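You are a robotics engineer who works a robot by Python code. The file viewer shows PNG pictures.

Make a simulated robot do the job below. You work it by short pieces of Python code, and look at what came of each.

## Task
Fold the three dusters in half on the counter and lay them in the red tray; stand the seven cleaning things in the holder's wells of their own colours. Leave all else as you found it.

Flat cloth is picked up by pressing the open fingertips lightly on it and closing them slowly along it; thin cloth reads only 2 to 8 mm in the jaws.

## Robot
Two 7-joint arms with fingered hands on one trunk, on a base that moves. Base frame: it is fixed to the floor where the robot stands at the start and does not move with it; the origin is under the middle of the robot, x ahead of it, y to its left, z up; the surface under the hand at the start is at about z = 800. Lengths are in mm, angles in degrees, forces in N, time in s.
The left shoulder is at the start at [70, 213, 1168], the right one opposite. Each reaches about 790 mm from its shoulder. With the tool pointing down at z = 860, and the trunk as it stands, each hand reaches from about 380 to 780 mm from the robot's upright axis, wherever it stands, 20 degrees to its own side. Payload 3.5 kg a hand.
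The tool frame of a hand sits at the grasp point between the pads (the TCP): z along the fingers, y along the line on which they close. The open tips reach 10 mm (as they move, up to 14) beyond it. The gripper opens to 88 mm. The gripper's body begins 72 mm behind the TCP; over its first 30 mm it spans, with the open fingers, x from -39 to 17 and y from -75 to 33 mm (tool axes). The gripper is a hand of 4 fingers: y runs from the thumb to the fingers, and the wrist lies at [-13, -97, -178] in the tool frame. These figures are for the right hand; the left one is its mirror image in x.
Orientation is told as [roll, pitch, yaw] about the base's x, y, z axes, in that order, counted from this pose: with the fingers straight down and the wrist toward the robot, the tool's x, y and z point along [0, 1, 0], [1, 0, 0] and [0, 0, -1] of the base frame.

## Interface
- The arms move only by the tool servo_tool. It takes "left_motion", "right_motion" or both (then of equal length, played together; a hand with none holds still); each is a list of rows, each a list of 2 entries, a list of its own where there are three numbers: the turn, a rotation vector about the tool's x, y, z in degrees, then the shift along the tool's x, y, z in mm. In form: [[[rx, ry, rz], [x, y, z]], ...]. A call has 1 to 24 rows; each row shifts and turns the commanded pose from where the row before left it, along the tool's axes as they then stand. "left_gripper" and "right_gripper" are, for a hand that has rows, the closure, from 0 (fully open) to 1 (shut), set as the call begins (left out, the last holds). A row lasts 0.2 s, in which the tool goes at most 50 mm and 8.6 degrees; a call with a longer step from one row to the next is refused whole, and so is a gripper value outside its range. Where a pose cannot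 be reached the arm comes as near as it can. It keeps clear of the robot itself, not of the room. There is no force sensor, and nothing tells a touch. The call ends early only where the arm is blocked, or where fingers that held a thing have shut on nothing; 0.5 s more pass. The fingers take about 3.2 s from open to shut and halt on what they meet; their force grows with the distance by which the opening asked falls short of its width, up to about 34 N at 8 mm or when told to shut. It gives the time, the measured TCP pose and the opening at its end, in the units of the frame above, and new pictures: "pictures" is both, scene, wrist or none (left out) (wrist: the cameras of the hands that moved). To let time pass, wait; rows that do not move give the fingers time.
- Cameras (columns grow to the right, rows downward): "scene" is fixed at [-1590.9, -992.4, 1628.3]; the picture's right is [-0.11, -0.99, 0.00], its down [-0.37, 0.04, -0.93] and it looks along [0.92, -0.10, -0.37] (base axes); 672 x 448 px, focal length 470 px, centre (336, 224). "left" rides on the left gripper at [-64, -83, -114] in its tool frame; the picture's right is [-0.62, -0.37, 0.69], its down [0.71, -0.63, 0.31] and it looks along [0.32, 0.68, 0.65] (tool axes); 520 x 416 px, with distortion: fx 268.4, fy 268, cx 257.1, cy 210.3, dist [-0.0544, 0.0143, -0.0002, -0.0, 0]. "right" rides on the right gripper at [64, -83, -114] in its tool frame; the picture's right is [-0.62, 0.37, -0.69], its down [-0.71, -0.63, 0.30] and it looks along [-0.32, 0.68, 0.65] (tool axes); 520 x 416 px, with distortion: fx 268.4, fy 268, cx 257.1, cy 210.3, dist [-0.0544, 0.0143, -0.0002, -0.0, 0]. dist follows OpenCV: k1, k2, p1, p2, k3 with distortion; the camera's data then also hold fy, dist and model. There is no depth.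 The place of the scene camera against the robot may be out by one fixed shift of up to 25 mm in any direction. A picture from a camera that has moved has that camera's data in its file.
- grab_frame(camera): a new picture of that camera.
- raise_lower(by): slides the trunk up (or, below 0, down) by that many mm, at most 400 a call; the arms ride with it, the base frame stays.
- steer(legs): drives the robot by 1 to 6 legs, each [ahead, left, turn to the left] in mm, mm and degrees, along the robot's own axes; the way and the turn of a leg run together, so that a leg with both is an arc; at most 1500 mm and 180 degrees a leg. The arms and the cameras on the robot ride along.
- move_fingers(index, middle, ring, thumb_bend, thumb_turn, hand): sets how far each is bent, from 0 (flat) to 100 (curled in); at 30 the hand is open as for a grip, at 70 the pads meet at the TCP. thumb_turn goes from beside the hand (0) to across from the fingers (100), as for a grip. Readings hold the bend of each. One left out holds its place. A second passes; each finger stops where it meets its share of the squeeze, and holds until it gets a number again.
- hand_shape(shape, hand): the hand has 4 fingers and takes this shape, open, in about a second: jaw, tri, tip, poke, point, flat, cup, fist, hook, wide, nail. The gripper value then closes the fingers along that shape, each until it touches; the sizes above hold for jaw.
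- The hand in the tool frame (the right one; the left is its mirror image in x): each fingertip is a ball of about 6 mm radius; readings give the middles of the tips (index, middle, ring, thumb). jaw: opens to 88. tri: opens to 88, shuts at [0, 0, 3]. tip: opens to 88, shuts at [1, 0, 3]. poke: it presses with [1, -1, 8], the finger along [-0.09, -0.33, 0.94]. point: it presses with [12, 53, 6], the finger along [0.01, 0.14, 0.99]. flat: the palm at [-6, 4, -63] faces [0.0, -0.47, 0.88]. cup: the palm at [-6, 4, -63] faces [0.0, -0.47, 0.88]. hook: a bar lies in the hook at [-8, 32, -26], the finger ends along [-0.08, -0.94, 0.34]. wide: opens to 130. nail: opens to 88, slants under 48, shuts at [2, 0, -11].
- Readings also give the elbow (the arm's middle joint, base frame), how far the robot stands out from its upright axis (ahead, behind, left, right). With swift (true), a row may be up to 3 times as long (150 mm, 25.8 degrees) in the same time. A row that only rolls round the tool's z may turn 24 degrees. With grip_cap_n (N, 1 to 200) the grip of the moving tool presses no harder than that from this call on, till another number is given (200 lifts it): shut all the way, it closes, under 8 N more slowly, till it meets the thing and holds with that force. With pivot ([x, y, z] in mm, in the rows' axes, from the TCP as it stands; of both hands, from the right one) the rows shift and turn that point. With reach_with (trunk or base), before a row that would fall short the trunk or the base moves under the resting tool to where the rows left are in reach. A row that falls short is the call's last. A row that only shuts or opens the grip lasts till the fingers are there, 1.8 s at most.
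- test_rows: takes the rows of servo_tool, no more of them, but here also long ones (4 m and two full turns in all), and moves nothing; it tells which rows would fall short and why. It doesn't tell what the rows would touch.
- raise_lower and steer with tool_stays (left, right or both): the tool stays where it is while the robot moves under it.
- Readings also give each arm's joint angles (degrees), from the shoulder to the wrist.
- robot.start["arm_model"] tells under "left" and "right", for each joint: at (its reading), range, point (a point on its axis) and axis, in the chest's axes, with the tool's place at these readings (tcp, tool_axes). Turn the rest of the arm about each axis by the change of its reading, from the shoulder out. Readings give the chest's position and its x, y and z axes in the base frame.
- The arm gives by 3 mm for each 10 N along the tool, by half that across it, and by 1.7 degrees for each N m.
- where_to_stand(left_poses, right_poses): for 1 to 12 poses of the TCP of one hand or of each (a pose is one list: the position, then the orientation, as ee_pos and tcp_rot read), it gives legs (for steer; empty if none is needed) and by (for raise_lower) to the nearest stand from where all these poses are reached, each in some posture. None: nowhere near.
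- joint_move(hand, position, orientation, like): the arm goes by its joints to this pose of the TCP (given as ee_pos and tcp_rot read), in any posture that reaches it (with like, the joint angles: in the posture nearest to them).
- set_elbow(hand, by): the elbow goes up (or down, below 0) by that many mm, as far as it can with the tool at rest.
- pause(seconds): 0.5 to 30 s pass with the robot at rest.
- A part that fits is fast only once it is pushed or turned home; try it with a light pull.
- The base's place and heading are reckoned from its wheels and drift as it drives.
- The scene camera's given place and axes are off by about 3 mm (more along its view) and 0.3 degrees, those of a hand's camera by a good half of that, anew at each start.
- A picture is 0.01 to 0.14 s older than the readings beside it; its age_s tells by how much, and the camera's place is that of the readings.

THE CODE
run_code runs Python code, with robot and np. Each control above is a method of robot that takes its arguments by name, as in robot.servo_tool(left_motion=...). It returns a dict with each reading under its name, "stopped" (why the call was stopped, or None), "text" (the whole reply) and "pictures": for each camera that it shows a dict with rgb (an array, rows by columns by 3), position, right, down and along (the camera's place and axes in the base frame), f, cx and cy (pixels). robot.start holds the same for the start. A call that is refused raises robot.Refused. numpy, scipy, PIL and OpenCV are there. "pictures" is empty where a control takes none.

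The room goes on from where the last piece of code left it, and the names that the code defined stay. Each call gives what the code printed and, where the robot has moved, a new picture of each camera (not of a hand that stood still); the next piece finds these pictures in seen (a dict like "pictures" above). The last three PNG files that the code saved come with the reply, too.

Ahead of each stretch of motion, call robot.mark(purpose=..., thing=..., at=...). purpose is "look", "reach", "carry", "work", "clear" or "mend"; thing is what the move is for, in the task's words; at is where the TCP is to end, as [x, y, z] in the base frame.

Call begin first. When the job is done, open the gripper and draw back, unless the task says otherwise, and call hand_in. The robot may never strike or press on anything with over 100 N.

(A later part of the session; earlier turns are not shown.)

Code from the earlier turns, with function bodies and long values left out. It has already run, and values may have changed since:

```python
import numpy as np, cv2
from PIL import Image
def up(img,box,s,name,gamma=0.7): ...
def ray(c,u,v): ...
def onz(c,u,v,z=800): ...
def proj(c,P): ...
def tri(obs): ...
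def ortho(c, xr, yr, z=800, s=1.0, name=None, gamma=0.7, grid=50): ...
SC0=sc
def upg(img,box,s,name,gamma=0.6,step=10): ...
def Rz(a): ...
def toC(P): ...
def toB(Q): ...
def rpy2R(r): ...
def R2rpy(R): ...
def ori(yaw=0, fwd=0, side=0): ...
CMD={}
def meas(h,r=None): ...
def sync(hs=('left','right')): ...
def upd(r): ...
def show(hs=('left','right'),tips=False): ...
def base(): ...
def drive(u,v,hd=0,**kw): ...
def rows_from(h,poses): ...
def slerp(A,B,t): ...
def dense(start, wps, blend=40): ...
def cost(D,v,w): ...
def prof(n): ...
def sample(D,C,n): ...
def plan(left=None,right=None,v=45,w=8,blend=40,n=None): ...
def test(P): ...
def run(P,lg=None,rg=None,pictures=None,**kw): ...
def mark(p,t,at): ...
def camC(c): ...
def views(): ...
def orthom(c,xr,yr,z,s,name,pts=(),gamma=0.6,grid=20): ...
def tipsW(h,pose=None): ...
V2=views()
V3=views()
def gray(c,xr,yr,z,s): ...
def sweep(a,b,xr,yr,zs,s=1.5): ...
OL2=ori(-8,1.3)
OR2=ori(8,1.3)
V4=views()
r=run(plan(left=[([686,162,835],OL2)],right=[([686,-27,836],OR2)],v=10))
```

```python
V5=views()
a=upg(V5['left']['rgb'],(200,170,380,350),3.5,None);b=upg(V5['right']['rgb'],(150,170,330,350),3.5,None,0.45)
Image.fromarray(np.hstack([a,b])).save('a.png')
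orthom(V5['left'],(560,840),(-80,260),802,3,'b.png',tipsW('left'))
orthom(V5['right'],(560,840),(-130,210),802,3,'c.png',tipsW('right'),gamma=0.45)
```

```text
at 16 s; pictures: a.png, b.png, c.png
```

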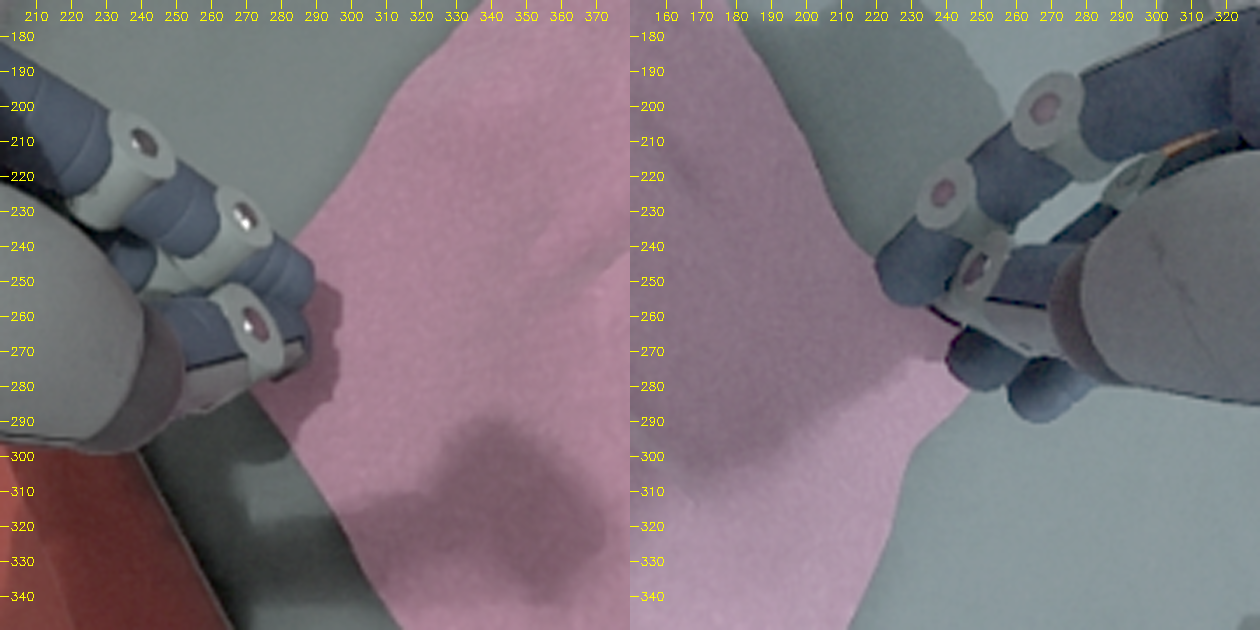

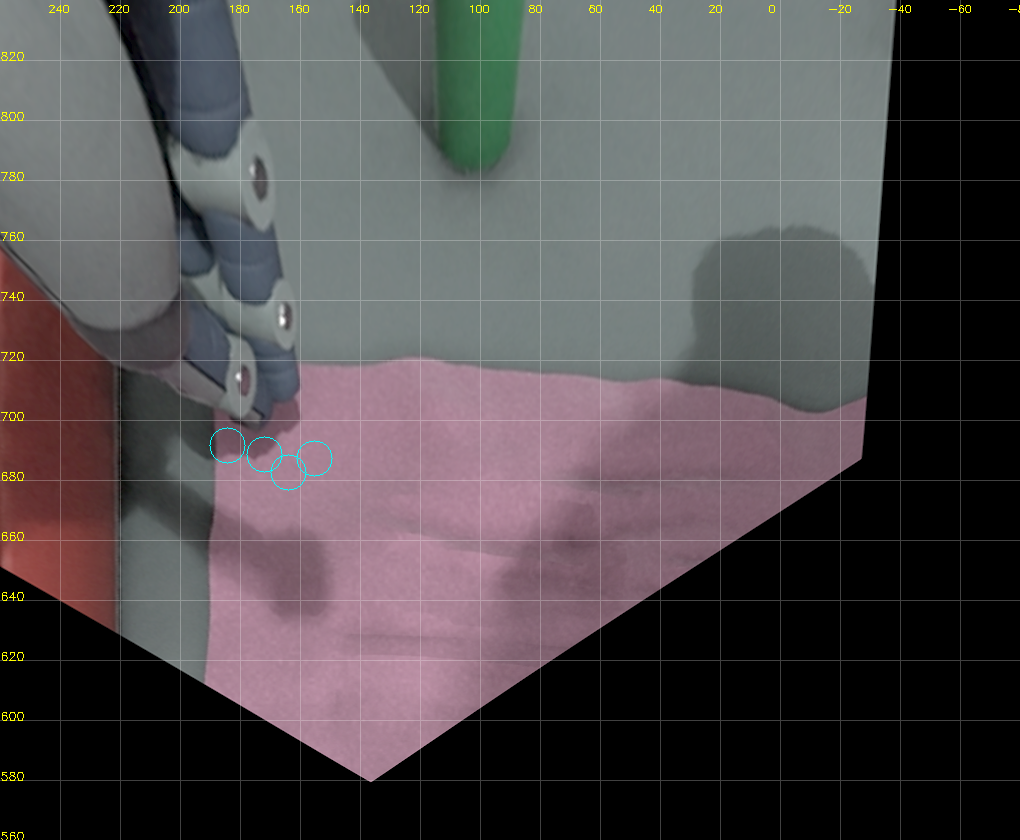

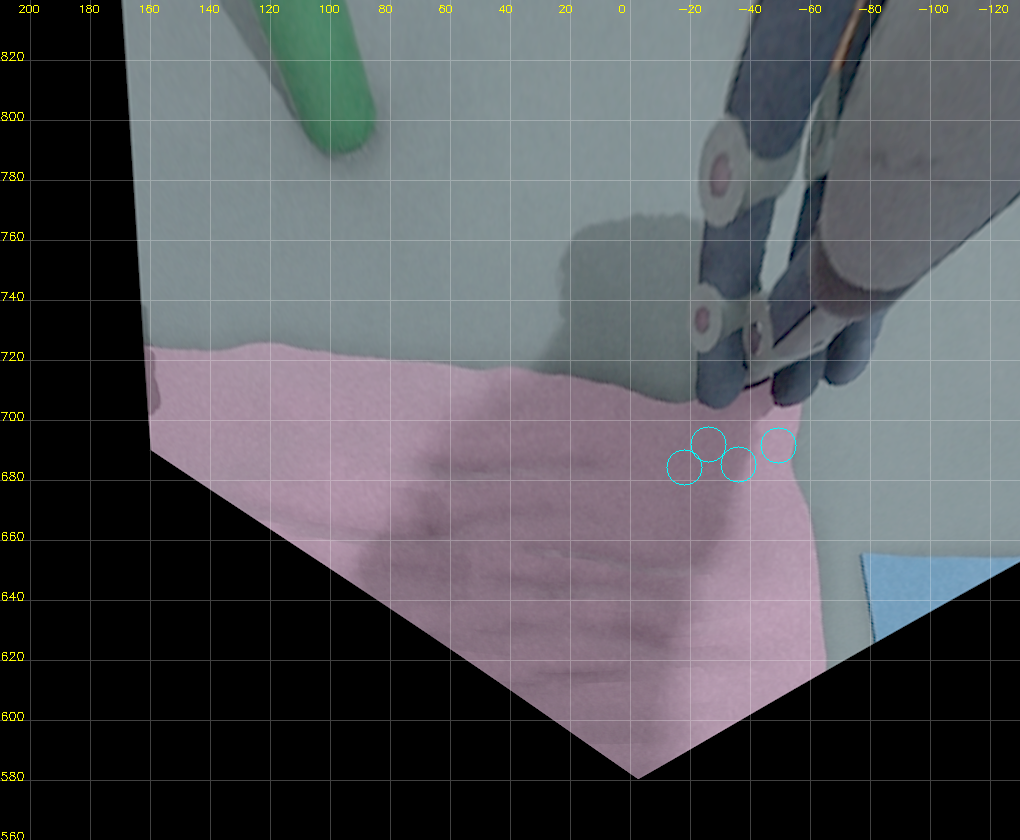

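```python
def flow(a,b,xr,yr,z=802,s=2,win=12,srch=22,step=12):
    A=gray(a,(xr[0]-40,xr[1]+40),(yr[0]-40,yr[1]+40),z,s);B=gray(b,(xr[0]-40,xr[1]+40),(yr[0]-40,yr[1]+40),z,s)
    vs=np.arange(yr[1],yr[0],-step)
    print('      '+' '.join('%9d'%v for v in vs))
    for u in np.arange(xr[1],xr[0],-step):
        o=[]
        for v in vs:
            r_=int((xr[1]+40-u)*s);c_=int((yr[1]+40-v)*s);w=win*s;q=(win+srch)*s
            m=cv2.matchTemplate(B[r_-q:r_+q,c_-q:c_+q],A[r_-w:r_+w,c_-w:c_+w],cv2.TM_CCOEFF_NORMED)
            _,mx,_,loc=cv2.minMaxLoc(m)
            o.append('%4.0f,%3.0f '%(-(loc[1]/s-srch),-(loc[0]/s-srch)) if mx>0.33 else '    .    ')
        print('%4d  '%u+' '.join(o))
flow(V2['left'],V5['left'],(600,712),(0,180),step=14,srch=16)
flow(V2['right'],V5['right'],(600,712),(-60,130),step=14,srch=16)
a=orthom(V2['right'],(560,760),(-90,180),802,3,None,gamma=0.45,grid=0);b=orthom(V5['right'],(560,760),(-90,180),802,3,None,gamma=0.45,grid=0)
Image.fromarray(np.vstack([a,b])).save('a.png')
a=orthom(V3['left'],(560,760),(-50,220),802,3,None,grid=0);b=orthom(V4['left'],(560,760),(-50,220),802,3,None,grid=0)
Image.fromarray(np.vstack([a,b])).save('b.png')
```

```text
180       166       152       138       124       110        96        82        68        54        40        26        12
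 712      .       -4,-16    -4, -6    -4, -5    -4, -4    -6,-16    -6,-16    -5, -5    -5,  6    -7, -6    -8, -6    -8, -5    -6, 11 
 698      .         .         .       -2, -4    -2, -4      .         .         .         .         .       -6, -4      .         .    
 684      .         .       -2, -2    -2, -2    -0, -1    -0, -1    -0, -1    -1, -1      .         .         .         .         .    
 670     4, -2    -9, -6    -9, -6     0, -0     0, -0    -0, -0    -0, -0    -2, -0    -2, -1      .       -3, -1    12,-16    10,-13 
 656    -6, -1    -8, -6    -8, -6     2,  0     2, -0     2, -0   -14, -6      .       -1, -0      .       10,-11    11,-14    12,-16 
 642     2, -0    -8, -6    -8, -6     2,  1     2,  0     1, -0     0, -0    -0, -0     3, -0    -1,  6    -5, 12   -12,-16    -6,-10 
 628     2, -0     2, -0     2, -0     2,  0     1,  0     0, -0     0, -0     8, -8    -8, 16    -8, 16    -9,-16    -3, -6    16, 16 
 614     7, -0     2, -0     2, -0     2,  0     2,  0    -7, 15    -6, 14    -5, 12   -11,-16   -14, -8     6,-12    16, 16    16, 16 
            130       116       102        88        74        60        46        32        18         4       -10       -24       -38       -52
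 712    -2, -4    -2, -2    -4, -4    -4, -4    -6, -2    -7, -4    -8, -4    -8, -4    -6, 12    -7, 14   -14, -8   -14,  4   -14,  4    12, 11 
 698    -2, -3      .         .         .         .         .         .         .         .         .         .       -9, -6      .         .    
 684     9,  8    -0,  1    -0,  1    -1,  1    -2,  0      .         .         .         .         .         .       -4, -8     2,-14     2,-14 
 670     9,  8     9,  8     5,  4      .       -2,  0    -2,  0    -2,  0      .         .         .         .      -12, -9      .         .    
 656   -10, 10     6,  4     7,  6    14, 16      .       -1,  0    -2,  0    -2, -0      .         .         .         .         .      -14, -0 
 642     2, 10    -7, 10    10, 10    14, 16    -7,-16    -1, -4    -0,  0      .         .         .         .       -0, -2    -0, -1    -0,  0 
 628    16, 16    14, 16     2, 16   -14,  9     4,  2    -3,-10    11, 11    -0, -0    -0, -0    -0, -0      .       -0, -1    -0, -0    16,  2 
 614    16, 16    16, 16    16, 16     6, 13    -9,  6    -3,-10    -2, -8    14, 14     0, -0     0, -0     0, -0     0, -0     6, -5     3,  1
at 16 s; pictures: a.png, b.png
```

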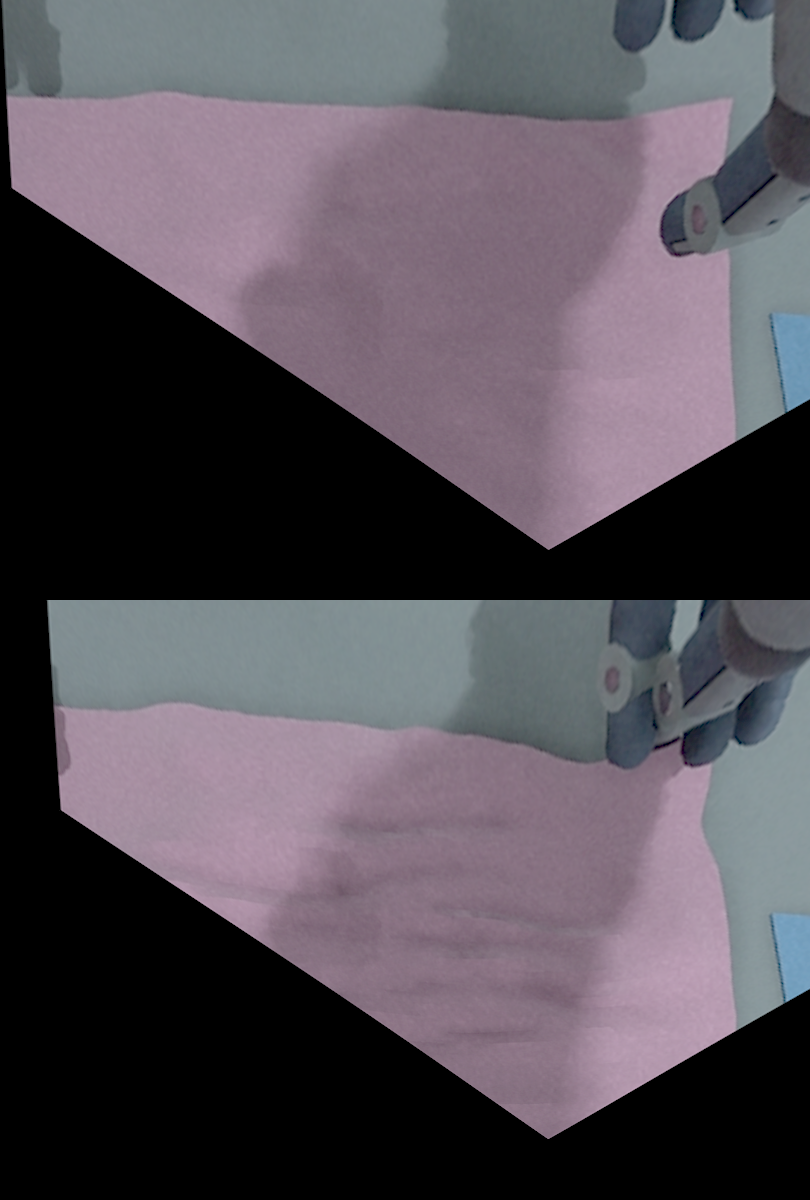

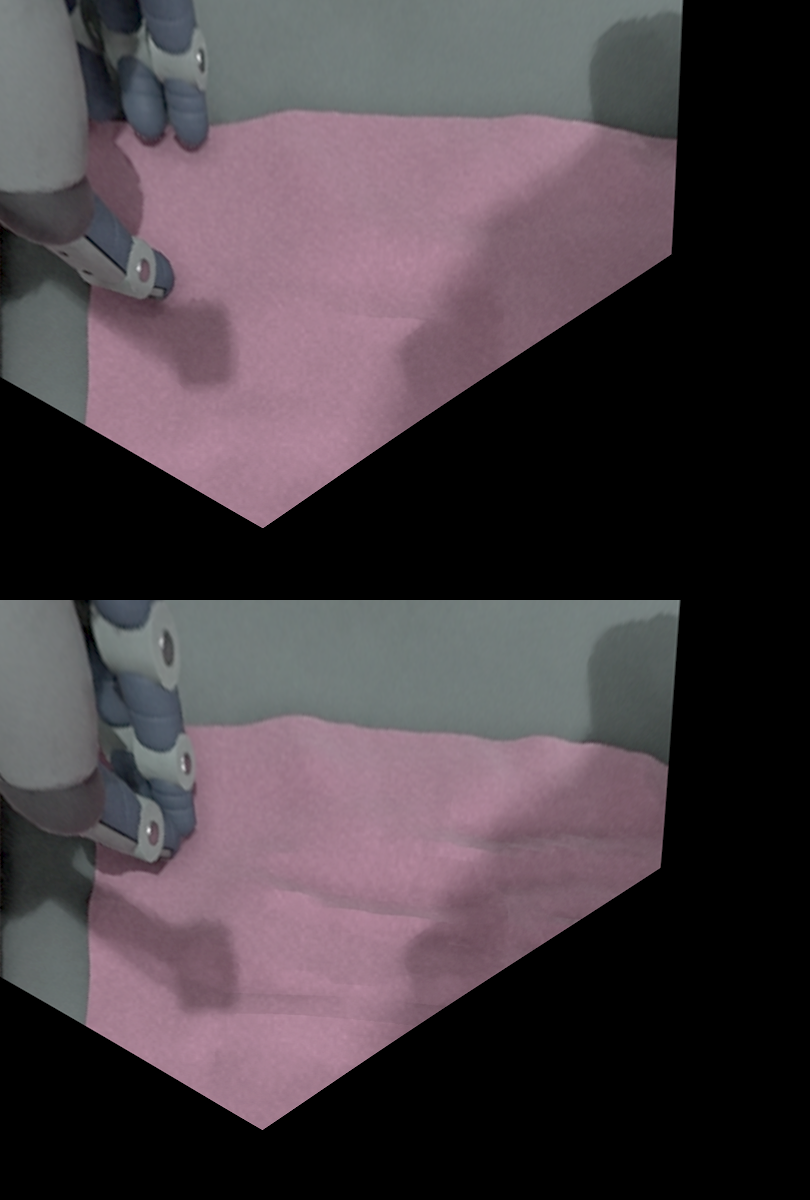

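```python
mark('mend','pink duster',[596,152,809])
r=run(plan(left=[([640,156,840],OL2),([596,152,828],OL2)],right=[([640,-21,841],OR2),([596,-17,830],OR2)],v=14),lg=0,rg=0,pictures='wrist',grip_cap_n=200); show(tips=True)
V6={k:camC(v) for k,v in r['pictures'].items()}
print(r['t'])
```

```text
left pos [595.5 152.1 828.2] rpy [-0.2 -1.3 -8.2] err [-0.5  0.1  0.2] w 82.2 bend [30.0, 30.0, 30.0, 35.0, 97.0] q [101.  21.  50. 102.  38.  32. -24.]
   tips [[-5.4, 48.8, 1.3], [9.6, 50.1, 3.6], [22.9, 49.7, 0.5], [-0.5, -50.5, 0.6]]
right pos [595.3 -16.8 830.3] rpy [-0.1 -1.2  7.8] err [-0.7  0.2  0.3] w 81.2 bend [30.0, 30.0, 30.0, 34.0, 97.0] q [118.  -9.  15. 103.  12.  23.   5.]
   tips [[5.6, 49.0, 2.0], [-9.8, 49.7, 3.3], [-23.5, 49.9, 0.5], [0.2, -50.6, 1.1]]
17.8
at 18 s; pictures: scene, right, left
```

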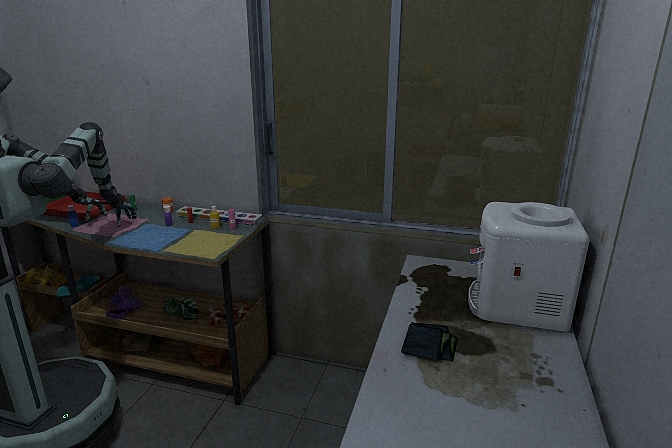

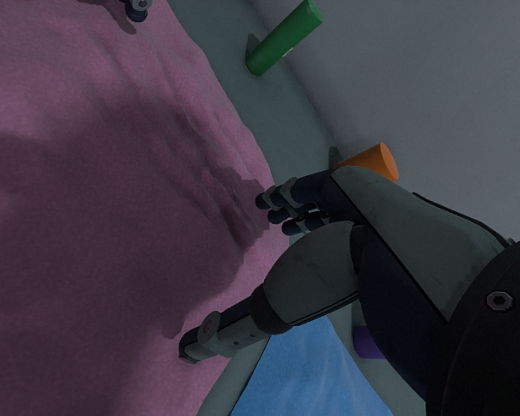

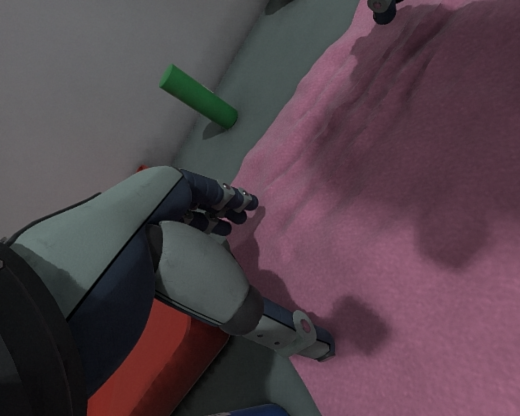

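```python
V6=views()
a=orthom(V6['left'],(480,840),(-100,260),802,2.5,'a.png',tipsW('left'))
b=orthom(V6['right'],(480,840),(-160,200),802,2.5,'b.png',tipsW('right'),gamma=0.45)
a=upg(SC0['rgb'],(60,195,170,245),10,None);b=upg(seen['scene']['rgb'],(60,195,170,245),10,None)
Image.fromarray(np.vstack([a,b])).save('c.png')
```

```text
at 18 s; pictures: a.png, b.png, c.png
```

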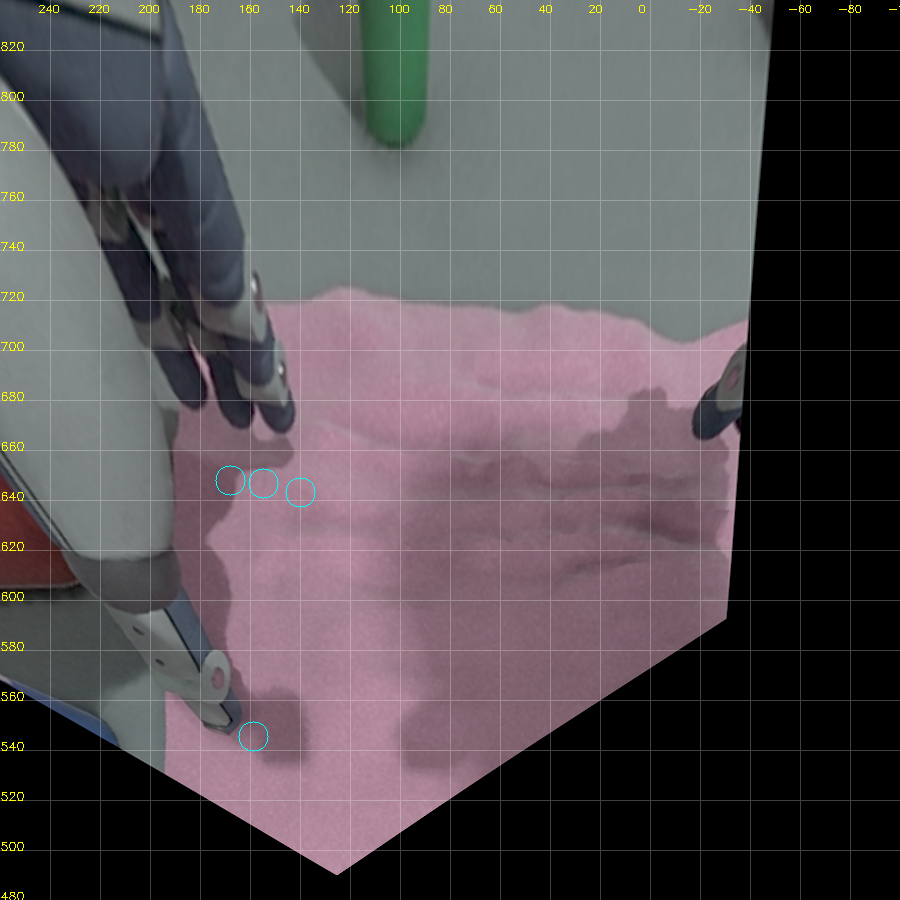

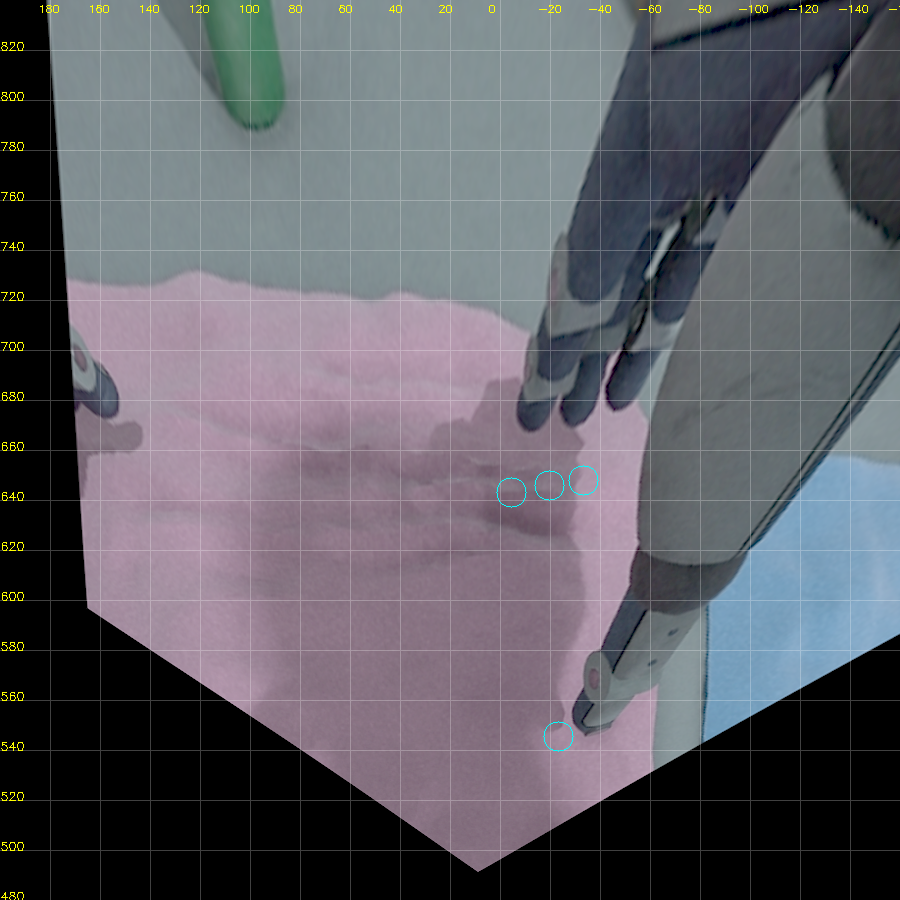

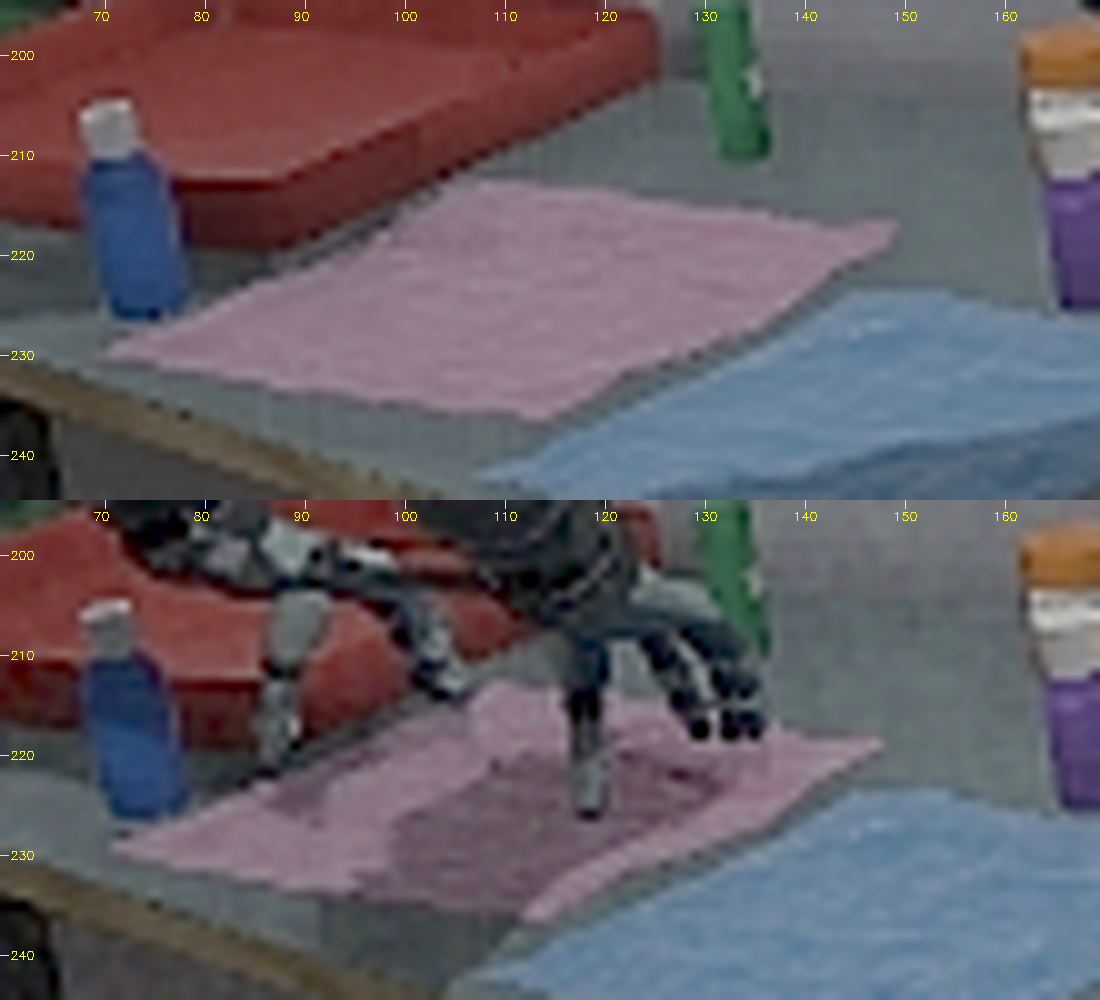

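```python
mark('work','pink duster',[596,152,809])
r=run(plan(left=[([596,152,809.5],OL2)],right=[([596,-17,811.5],OR2)],v=10),pictures='wrist'); show(tips=True)
V7={k:camC(v) for k,v in r['pictures'].items()}
def hold(hs=('left','right'),n=1): return {h:[CMD[h]]*n for h in hs}
r=run(hold(n=2),lg=0.35,rg=0.35,pictures='wrist',grip_cap_n=7); show(tips=True); print(r['t'])
V8={k:camC(v) for k,v in r['pictures'].items()}
def pair(A,B,h,xr,yr,name,z=802,s=2.2,g=0.5):
    Image.fromarray(np.hstack([orthom(A[h],xr,yr,z,s,None,gamma=g),orthom(B[h],xr,yr,z,s,None,gamma=g)])).save(name)
pair(V7,V8,'left',(480,780),(-60,240),'a.png');pair(V7,V8,'right',(480,780),(-110,190),'b.png')
```

```text
left pos [595.8 151.7 810.1] rpy [-0.2 -1.3 -8.2] err [-0.2 -0.3  0.6] w 82.2 bend [30.0, 30.0, 30.0, 35.0, 97.0] q [ 98.  21.  50. 100.  36.  34. -26.]
   tips [[-5.4, 48.8, 1.3], [9.6, 50.1, 3.6], [22.9, 49.7, 0.5], [-0.5, -50.5, 0.6]]
right pos [595.6 -16.7 812.4] rpy [-0.1 -1.2  7.8] err [-0.4  0.3  0.9] w 81.2 bend [30.0, 30.0, 30.0, 34.0, 97.0] q [115.  -9.  14. 101.  12.  25.   5.]
   tips [[5.6, 49.0, 2.0], [-9.8, 49.7, 3.3], [-23.5, 49.9, 0.5], [0.2, -50.6, 1.1]]
left pos [595.6 151.8 810.2] rpy [-0.2 -1.3 -8.2] err [-0.4 -0.2  0.7] w 58.4 bend [44.0, 44.0, 44.0, 43.0, 99.0] q [ 98.  21.  50. 100.  36.  34. -26.]
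   tips [[-5.6, 34.4, 2.7], [8.6, 34.1, 3.8], [22.4, 34.1, -0.2], [0.4, -34.6, 3.0]]
right pos [595.  -16.9 811.6] rpy [-0.1 -1.1  7.8] err [-1.   0.1  0.1] w 56.0 bend [44.0, 44.0, 44.0, 45.0, 99.0] q [115.  -9.  14. 101.  12.  25.   5.]
   tips [[4.6, 34.0, 2.6], [-9.1, 35.1, 3.8], [-23.0, 33.3, -0.3], [0.0, -35.1, 2.4]]
22.2
at 22 s; pictures: scene, right, left, a.png, b.png
```

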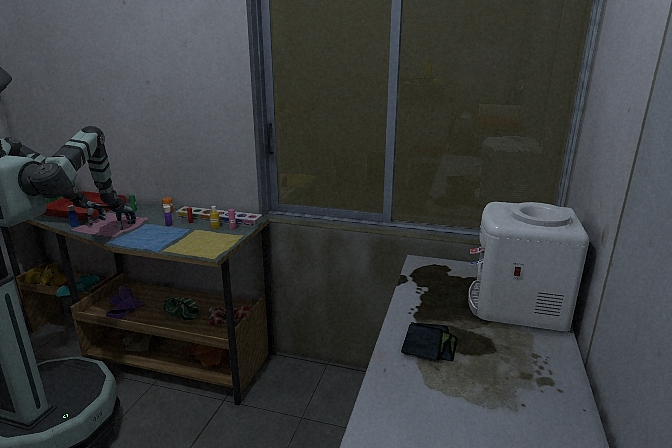

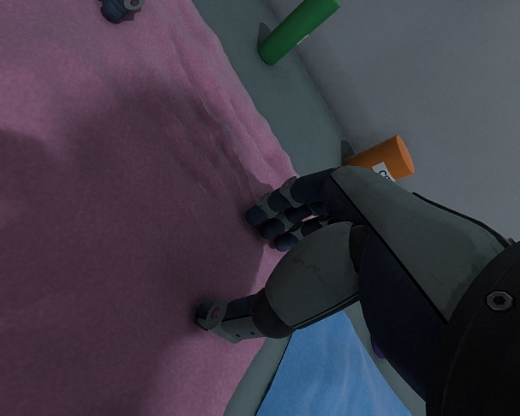

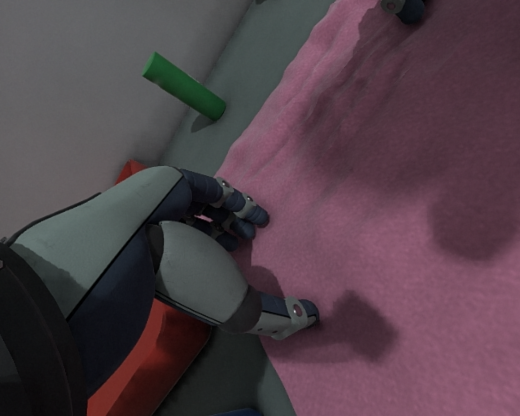

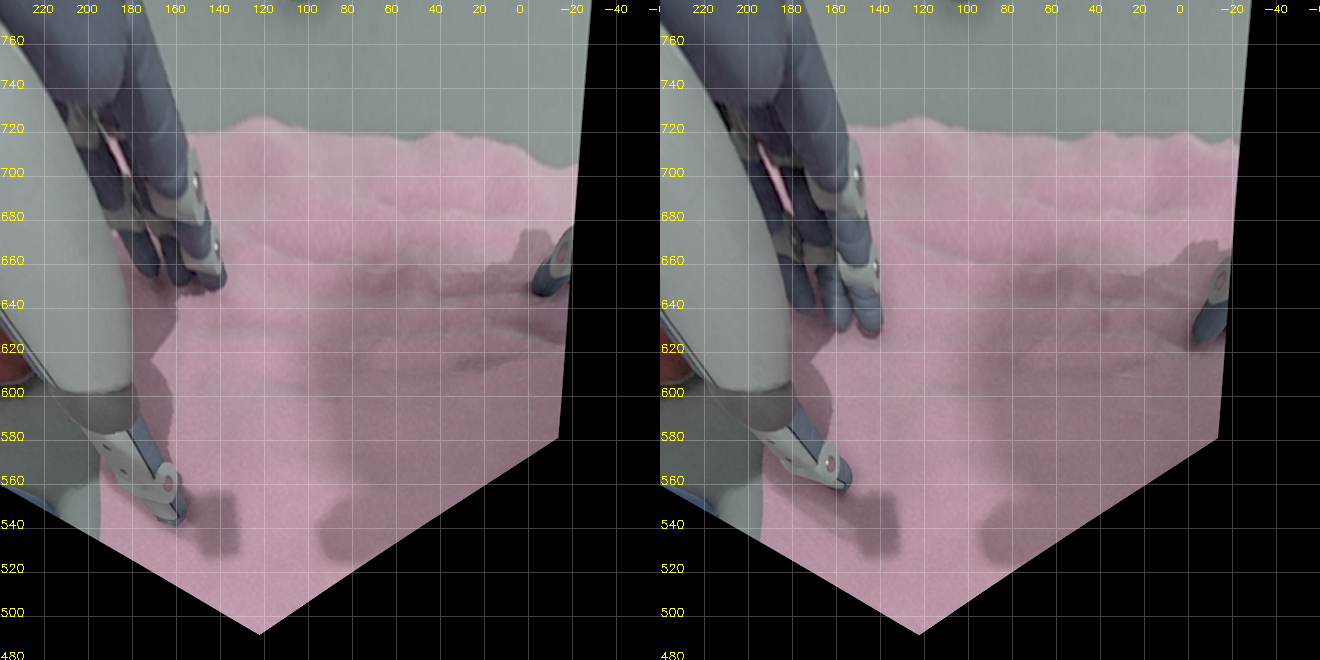

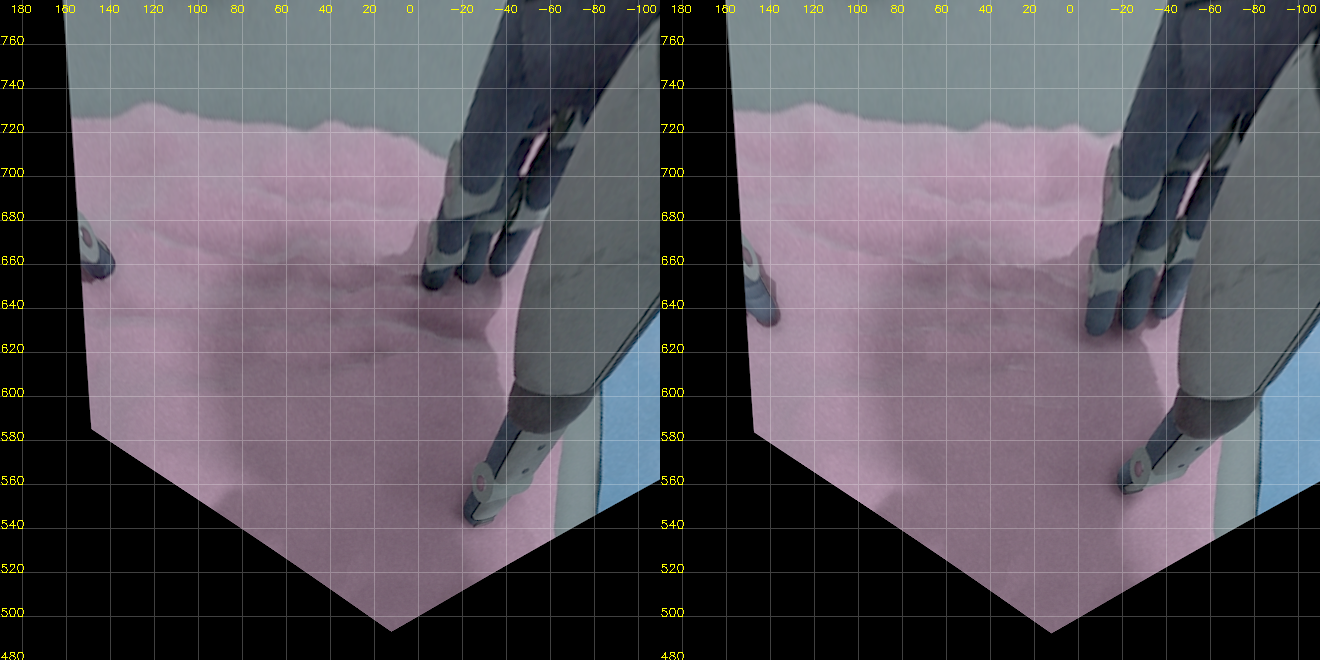

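```python
flow(V7['left'],V8['left'],(530,712),(20,180),step=16,srch=14,win=9,s=3)
flow(V7['right'],V8['right'],(530,712),(-60,110),step=16,srch=14,win=9,s=3)
for h,box,n in (('left',(180,130,420,370),'a.png'),('right',(110,130,350,370),'b.png')):
    Image.fromarray(np.hstack([upg(V7[h]['rgb'],box,3,None,0.5,20),upg(V8[h]['rgb'],box,3,None,0.5,20)])).save(n)
```

```text
180       164       148       132       116       100        84        68        52        36
 712   -12,  0     2, -1     3, -0     2, -0     1,  0    -0, -0    -0, -0    -0,  0    -0, -0    -0, -0 
 696   -13, -0     3, -1     4, -0     3,  0     1, -0    -0, -0    -0, -0    -0, -0    -0, -0    -0, -0 
 680    13, 12   -11,-13    -3, -0     6,  5     0, -0    -0, -0    -0, -0    -0, -0    -0, -0    -0, -0 
 664    11,  9   -14,  2    -8,  0    14,  6    -1, -0    -0, -0    -0, -0    -0, -0    -0, -0    -1,  0 
 648     9,  2     9, -6      .       10,  8    -2, -0    -0, -0    -0, -0    -0, -0    -0, -0    -0,  0 
 632    -3,  0    -4,  1      .         .       -2, -0    -0, -0    -0, -0    -0, -0    -0, -0    -0,  0 
 616     0,  1    -1, -0    -3, -1    -2, -1    -1, -0    -0, -0    -0, -0    -0, -0    -0, -0    -0,  0 
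 600     1,  1    -0,  0    -1, -1    -1, -0    -0, -0    -0, -0    -0, -0    -0, -0    -0, -0    -0, -0 
 584     2, -2     6, -0    -2, -1    -2, -1    -0, -0    -0, -0    -0, -0    -0, -0    -0, -0    -0, -0 
 568    -3, -6     7, -1     3, -4    -2, -1    -0, -0    -0, -0    -0, -0    -0, -0    -0, -0     0, -0 
 552   -10,-14      .       -2, -3    -0, -0    -0, -0    -0, -0    -0, -0    -0, -0    -0, -0    -0, -0 
 536    -0, -0    14, -5    -0, -0    -0, -0    -0, -0    -0, -0    -0, -0    -0, -0   -13,-12     7,-11 
            110        94        78        62        46        30        14        -2       -18       -34       -50
 712    -0, -0    -0, -0    -0, -0    -0, -0    -0, -0    -0, -0     2,  3     9, -0    -2,  1    10, -6   -14, -0 
 696    -0, -0    -0, -0    -0, -0    -0, -0    -0, -0    -0, -0     1, -0   -13,  1    -2,  1    -2,  1   -14, -0 
 680    -0, -0    -0, -0    -0, -0    -0, -0    -0, -0    -0, -0     1, -0    -7, -0    -1, -1    14,  2    -6,-12 
 664    -1, -0    -1, -0    -0, -0    -0, -0    -0, -0    -1, -0    -2, -0    11, -6     4, -4   -14, -3    -9, 14 
 648    -2, -1    -0, -0    -0, -0    -0, -0    -0, -0    -0, -0    -4,  1     8, -8     5,  8      .       -9, -0 
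 632    -1, -1    -0, -0    -0, -0    -0, -0    -0, -0    -1, -0      .         .         .      -12, -2    -4, -1 
 616    -1, -1    -0, -0    -0, -0    -0, -0    -0, -0    -1, -0      .         .         .        3, -2     2, -2 
 600    -0, -0    -0, -0    -0, -0    -0, -0    -0, -0    -0, -0    -1, -0    -2,  1    -2,  1    -1, -3    -2, -2 
 584    -0, -0    -0, -0    -0, -0    -0, -0    -0, -0    -0, -0    -1, -0    -1,  0    -2,  1    12, -6    -2,  1 
 568    -1, -0    -0, -0    -0, -0    -0, -0    -0, -0    -0, -0    -0, -0    -1,  0     2, -0    -6,  6    -0,  1 
 552    -2, -2    -1, -0    -1, -0    -0, -0    -0, -0    -0, -0    -0, -0    -1,  1    13,  3      .        7,  2 
 536    14, 14    -3, -3    -1, -0    -1, -0    -0, -0    -0, -0    -0, -0    -0,  0    14,  4    14,  5    -1,  0
at 22 s; pictures: a.png, b.png
```

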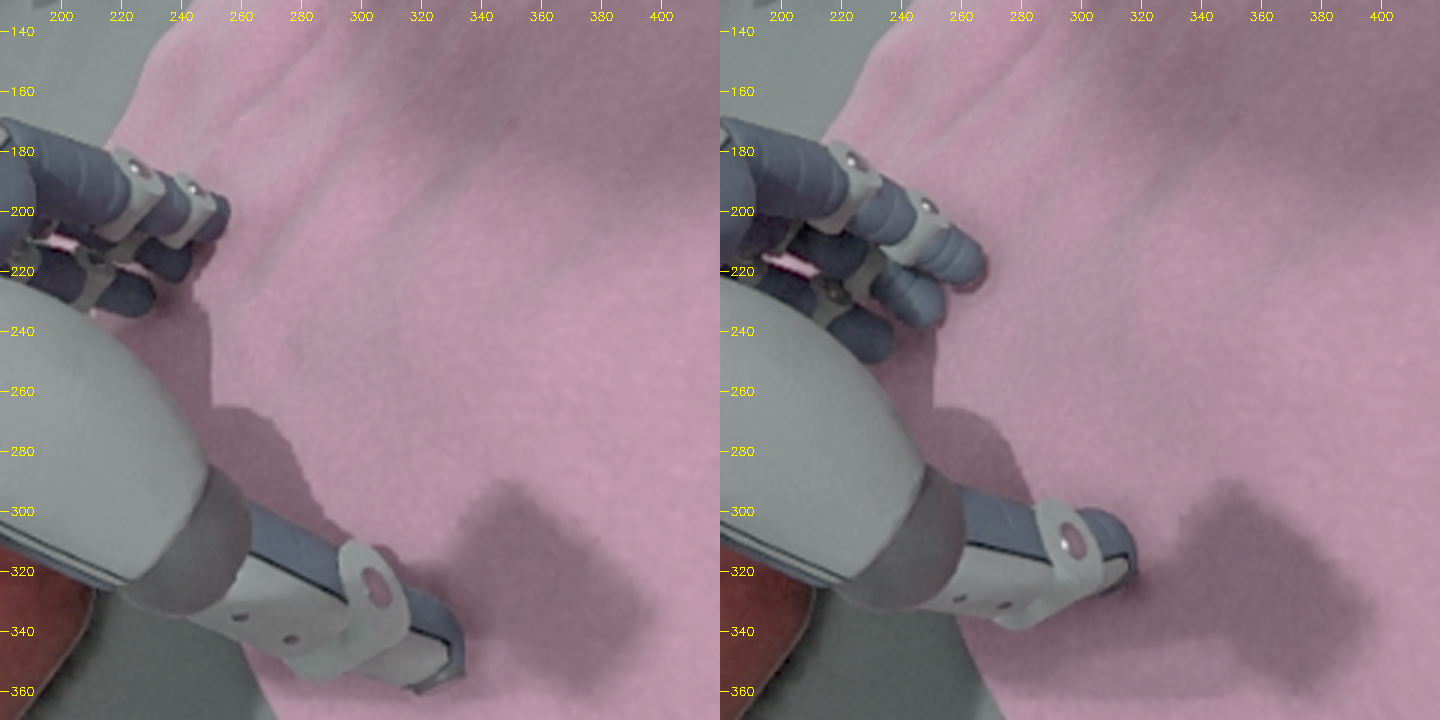

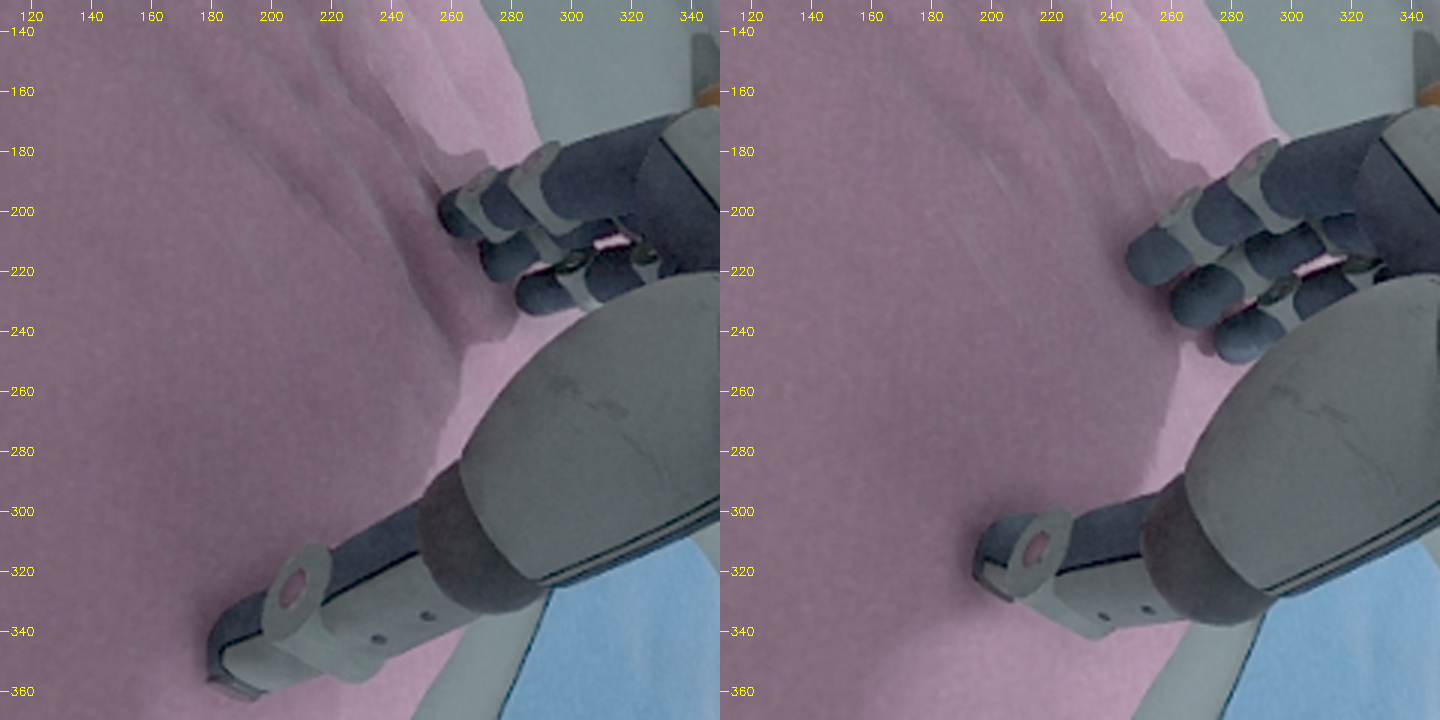

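```python
mark('mend','pink duster',[596,152,806])
r=run(hold(n=1),lg=0,rg=0)
r=run(plan(left=[([596,152,805.5],OL2)],right=[([596,-17,807.5],OR2)],v=5),pictures='wrist'); show(tips=True)
V9={k:camC(v) for k,v in r['pictures'].items()}
r=run(hold(n=1),lg=0.4,rg=0.4,pictures='wrist',grip_cap_n=200); show(tips=True); print(r['t'])
V10={k:camC(v) for k,v in r['pictures'].items()}
pair(V9,V10,'left',(480,780),(-60,240),'a.png');pair(V9,V10,'right',(480,780),(-110,190),'b.png')
```

```text
left pos [595.6 151.7 807.7] rpy [-0.3 -1.2 -8.2] err [-0.4 -0.3  2.2] w 81.6 bend [31.0, 30.0, 30.0, 35.0, 97.0] q [ 98.  21.  50.  99.  36.  34. -26.]
   tips [[-5.7, 48.7, 2.8], [9.5, 50.1, 4.0], [23.1, 51.7, -0.1], [0.1, -50.0, 1.0]]
right pos [595.1 -16.6 809.3] rpy [-0.1 -1.3  7.8] err [-0.9  0.4  1.8] w 82.8 bend [30.0, 30.0, 30.0, 33.0, 98.0] q [114.  -9.  14. 101.  12.  25.   5.]
   tips [[5.8, 50.0, 0.6], [-10.0, 50.5, 3.2], [-22.8, 50.3, -0.7], [0.6, -48.9, 0.8]]
STOPPED stopped in row 1 (left hand): the held thing left the tool; the commanded pose is now the measured one
t: 27.3
left_ee_pos: [610.3, -89.2, 809.3]
left_tcp_rot: [-0.3, -1.1, -30.4]
left_width: 52.4
left_shape: jaw
left_bend: [43.0, 45.0, 46.0, 48.0, 100.0]
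left_fingertips: [[-4.7, 35.5, 3.2], [9.3, 33.7, 3.2], [23.2, 33.2, 0.6], [0.0, -31.0, 1.5]]
left_joint angles: [98.0, 20.5, 50.1, 98.9, 36.4, 33.1, -25.9]
left_elbow: [521.0, 173.2, 1190.3]
right_ee_pos: [546.9, -243.7, 811.2]
right_tcp_rot: [0.0, -1.6, -14.7]
right_width: 57.2
right_shape: jaw
right_bend: [43.0, 46.0, 46.0, 41.0, 100.0]
right_fingertips: [[5.4, 35.4, 3.1], [-9.6, 32.7, 2.4], [-22.5, 32.9, 1.6], [0.3, -36.0, 2.7]]
right_joint angles: [114.4, -9.3, 14.1, 100.5, 12.3, 25.0, 4.6]
right_elbow: [340.1, -243.1, 1263.0]
left joints allow a turn about the tool's z of: [150.0, -60.0]
right joints allow a turn about the tool's z of: [80.0, -140.0]
trunk travel left (down, up): [-732.0, 108.0]
robot x, y, heading: [77.6, 37.3, -22.4]
stands out: [600.0, 260.0, 370.0, 270.0]
chest position: [85.2, 34.1, 1168.9]
chest axes: [[0.9241, -0.3821, -0.0036], [0.3821, 0.9241, -0.0004], [0.0035, -0.001, 1.0]]
stopped in row 1 (left hand): the held thing left the tool; the commanded pose is now the measured one
Traceback (most recent call last):
  File "code23", line 6, in <module>
    r=run(hold(n=1),lg=0.4,rg=0.4,pictures='wrist',grip_cap_n=200); show(tips=True); print(r['t'])
  File "code5", line 92, in run
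    sync(list(P)); print(r['text']); raise RuntimeError('stopped')
                                     ^^^^^^^^^^^^^^^^^^^^^^^^^^^^^
RuntimeError: stopped
at 28 s; pictures: scene
```

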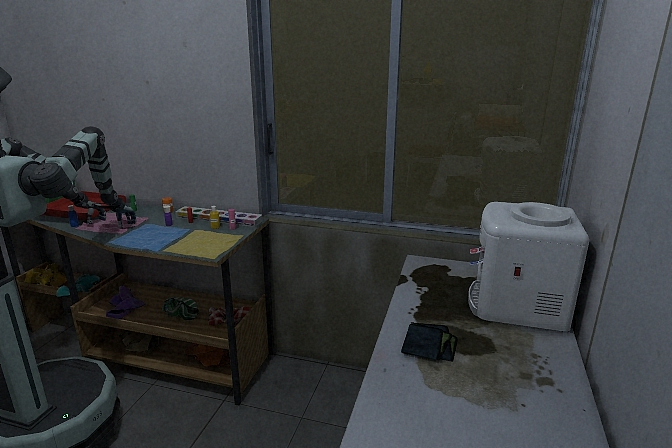

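```python
def grab(cs=('left','right')):
    return {k:camC(robot.grab_frame(camera=k)['pictures'][k]) for k in cs}
V10=grab()
pair(V9,V10,'left',(480,780),(-60,240),'a.png');pair(V9,V10,'right',(480,780),(-110,190),'b.png')
flow(V9['left'],V10['left'],(530,712),(20,180),step=16,srch=18,win=9,s=3)
flow(V9['right'],V10['right'],(530,712),(-60,110),step=16,srch=18,win=9,s=3)
Image.fromarray(np.hstack([upg(V10['left']['rgb'],(180,130,420,370),3,None,0.5,20),upg(V10['right']['rgb'],(110,130,350,370),3,None,0.5,20)])).save('c.png')
```

```text
180       164       148       132       116       100        84        68        52        36
 712   -10,  1     6, -0     7, -0     4,  0     4,  1     3,  1     2,  1     2, -0     3, -0     3,  0 
 696   -15, -1     7, -0     8, -0     4,  0     5,  0     4,  1     3,  0     3,  0     3,  0     3,  0 
 680    17, 15     7,  0    -6, 17    -4,  1     6,  1     4,  0     3,  1     3,  0     3,  0     3, -0 
 664    18, -3    12,-13    17,-12    -5,  1     6,  1     4,  1     4,  1     3,  0     9, -0     6, -5 
 648   -15,  4      .       -5,  1   -15,  2     3,  1     4,  1     6,  1      .         .        6, -5 
 632     2,  1     1, -6   -13,  9    -9, -3     3,  1     3,  1     4,  1      .         .         .    
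 616     3,  2     2, -0      .        1, -0     2,  1     4,  1     5,  0     5,  0      .         .    
 600     3,  2     3,  1      .        3,  1      .         .         .        8,  0     9,  0    10, -0 
 584     3,  0     5,  0     2,  0     3,  1     6,  1      .         .         .         .         .    
 568     0, -3     6, -0     1, -4      .         .         .         .         .         .         .    
 552    -0, -3      .       11,  0     2, -1      .         .         .         .       12,-16     9,-11 
 536    -8,-16    13, -3    12, -0     3, -1      .       -6, -2      .       -4,  9    12,-15    -4,-16 
            110        94        78        62        46        30        14        -2       -18       -34       -50
 712     4, -0     3, -0     2, -0     2, -0     3, -0     2, -0     1, -0    -0,  2    11, -0    -3,-12    -9,  0 
 696     4,  0     3, -0     2, -0     3, -0     3, -0     3, -0     2,  0    10,  1    11,  0     7,  1   -12,  1 
 680     5,  1     3,  0     2, -0     2, -0     2, -0     3, -0     2, -0     1, -0     9, -0   -11, -1    -2,-12 
 664     5,  1     4,  1     2,  0      .        9,  1     6,  0     5, -2    -3, -0    18, 13    14,  6    -9, -2 
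 648     3,  1     4,  1      .         .         .        6, -2      .      -13, -1   -15, 13   -15, -1   -11,  1 
 632     3,  0     3,  1     4,  1      .         .        4,  1      .      -12, -2      .      -10, -1    -0, -2 
 616     3, -0     4,  0     5,  0     6,  0     5,  0    10, -7      .         .         .        4, -2     4, -2 
 600     5,  0      .        8,  0      .        9,  0      .         .         .         .        2, -3     2, -3 
 584      .         .         .         .         .         .         .         .         .       -2,  2     2, -1 
 568     8,  8      .         .         .         .         .         .         .        8, -8    -2,  4     3, 17 
 552     8,  8     8,  9    14, 18      .         .         .         .         .         .        6,  0    12, 13 
 536    18, 18     3, 18     2, -1     3,  1      .         .         .         .       15, -0    15, -1    -3, 10
at 28 s; pictures: a.png, b.png, c.png
```

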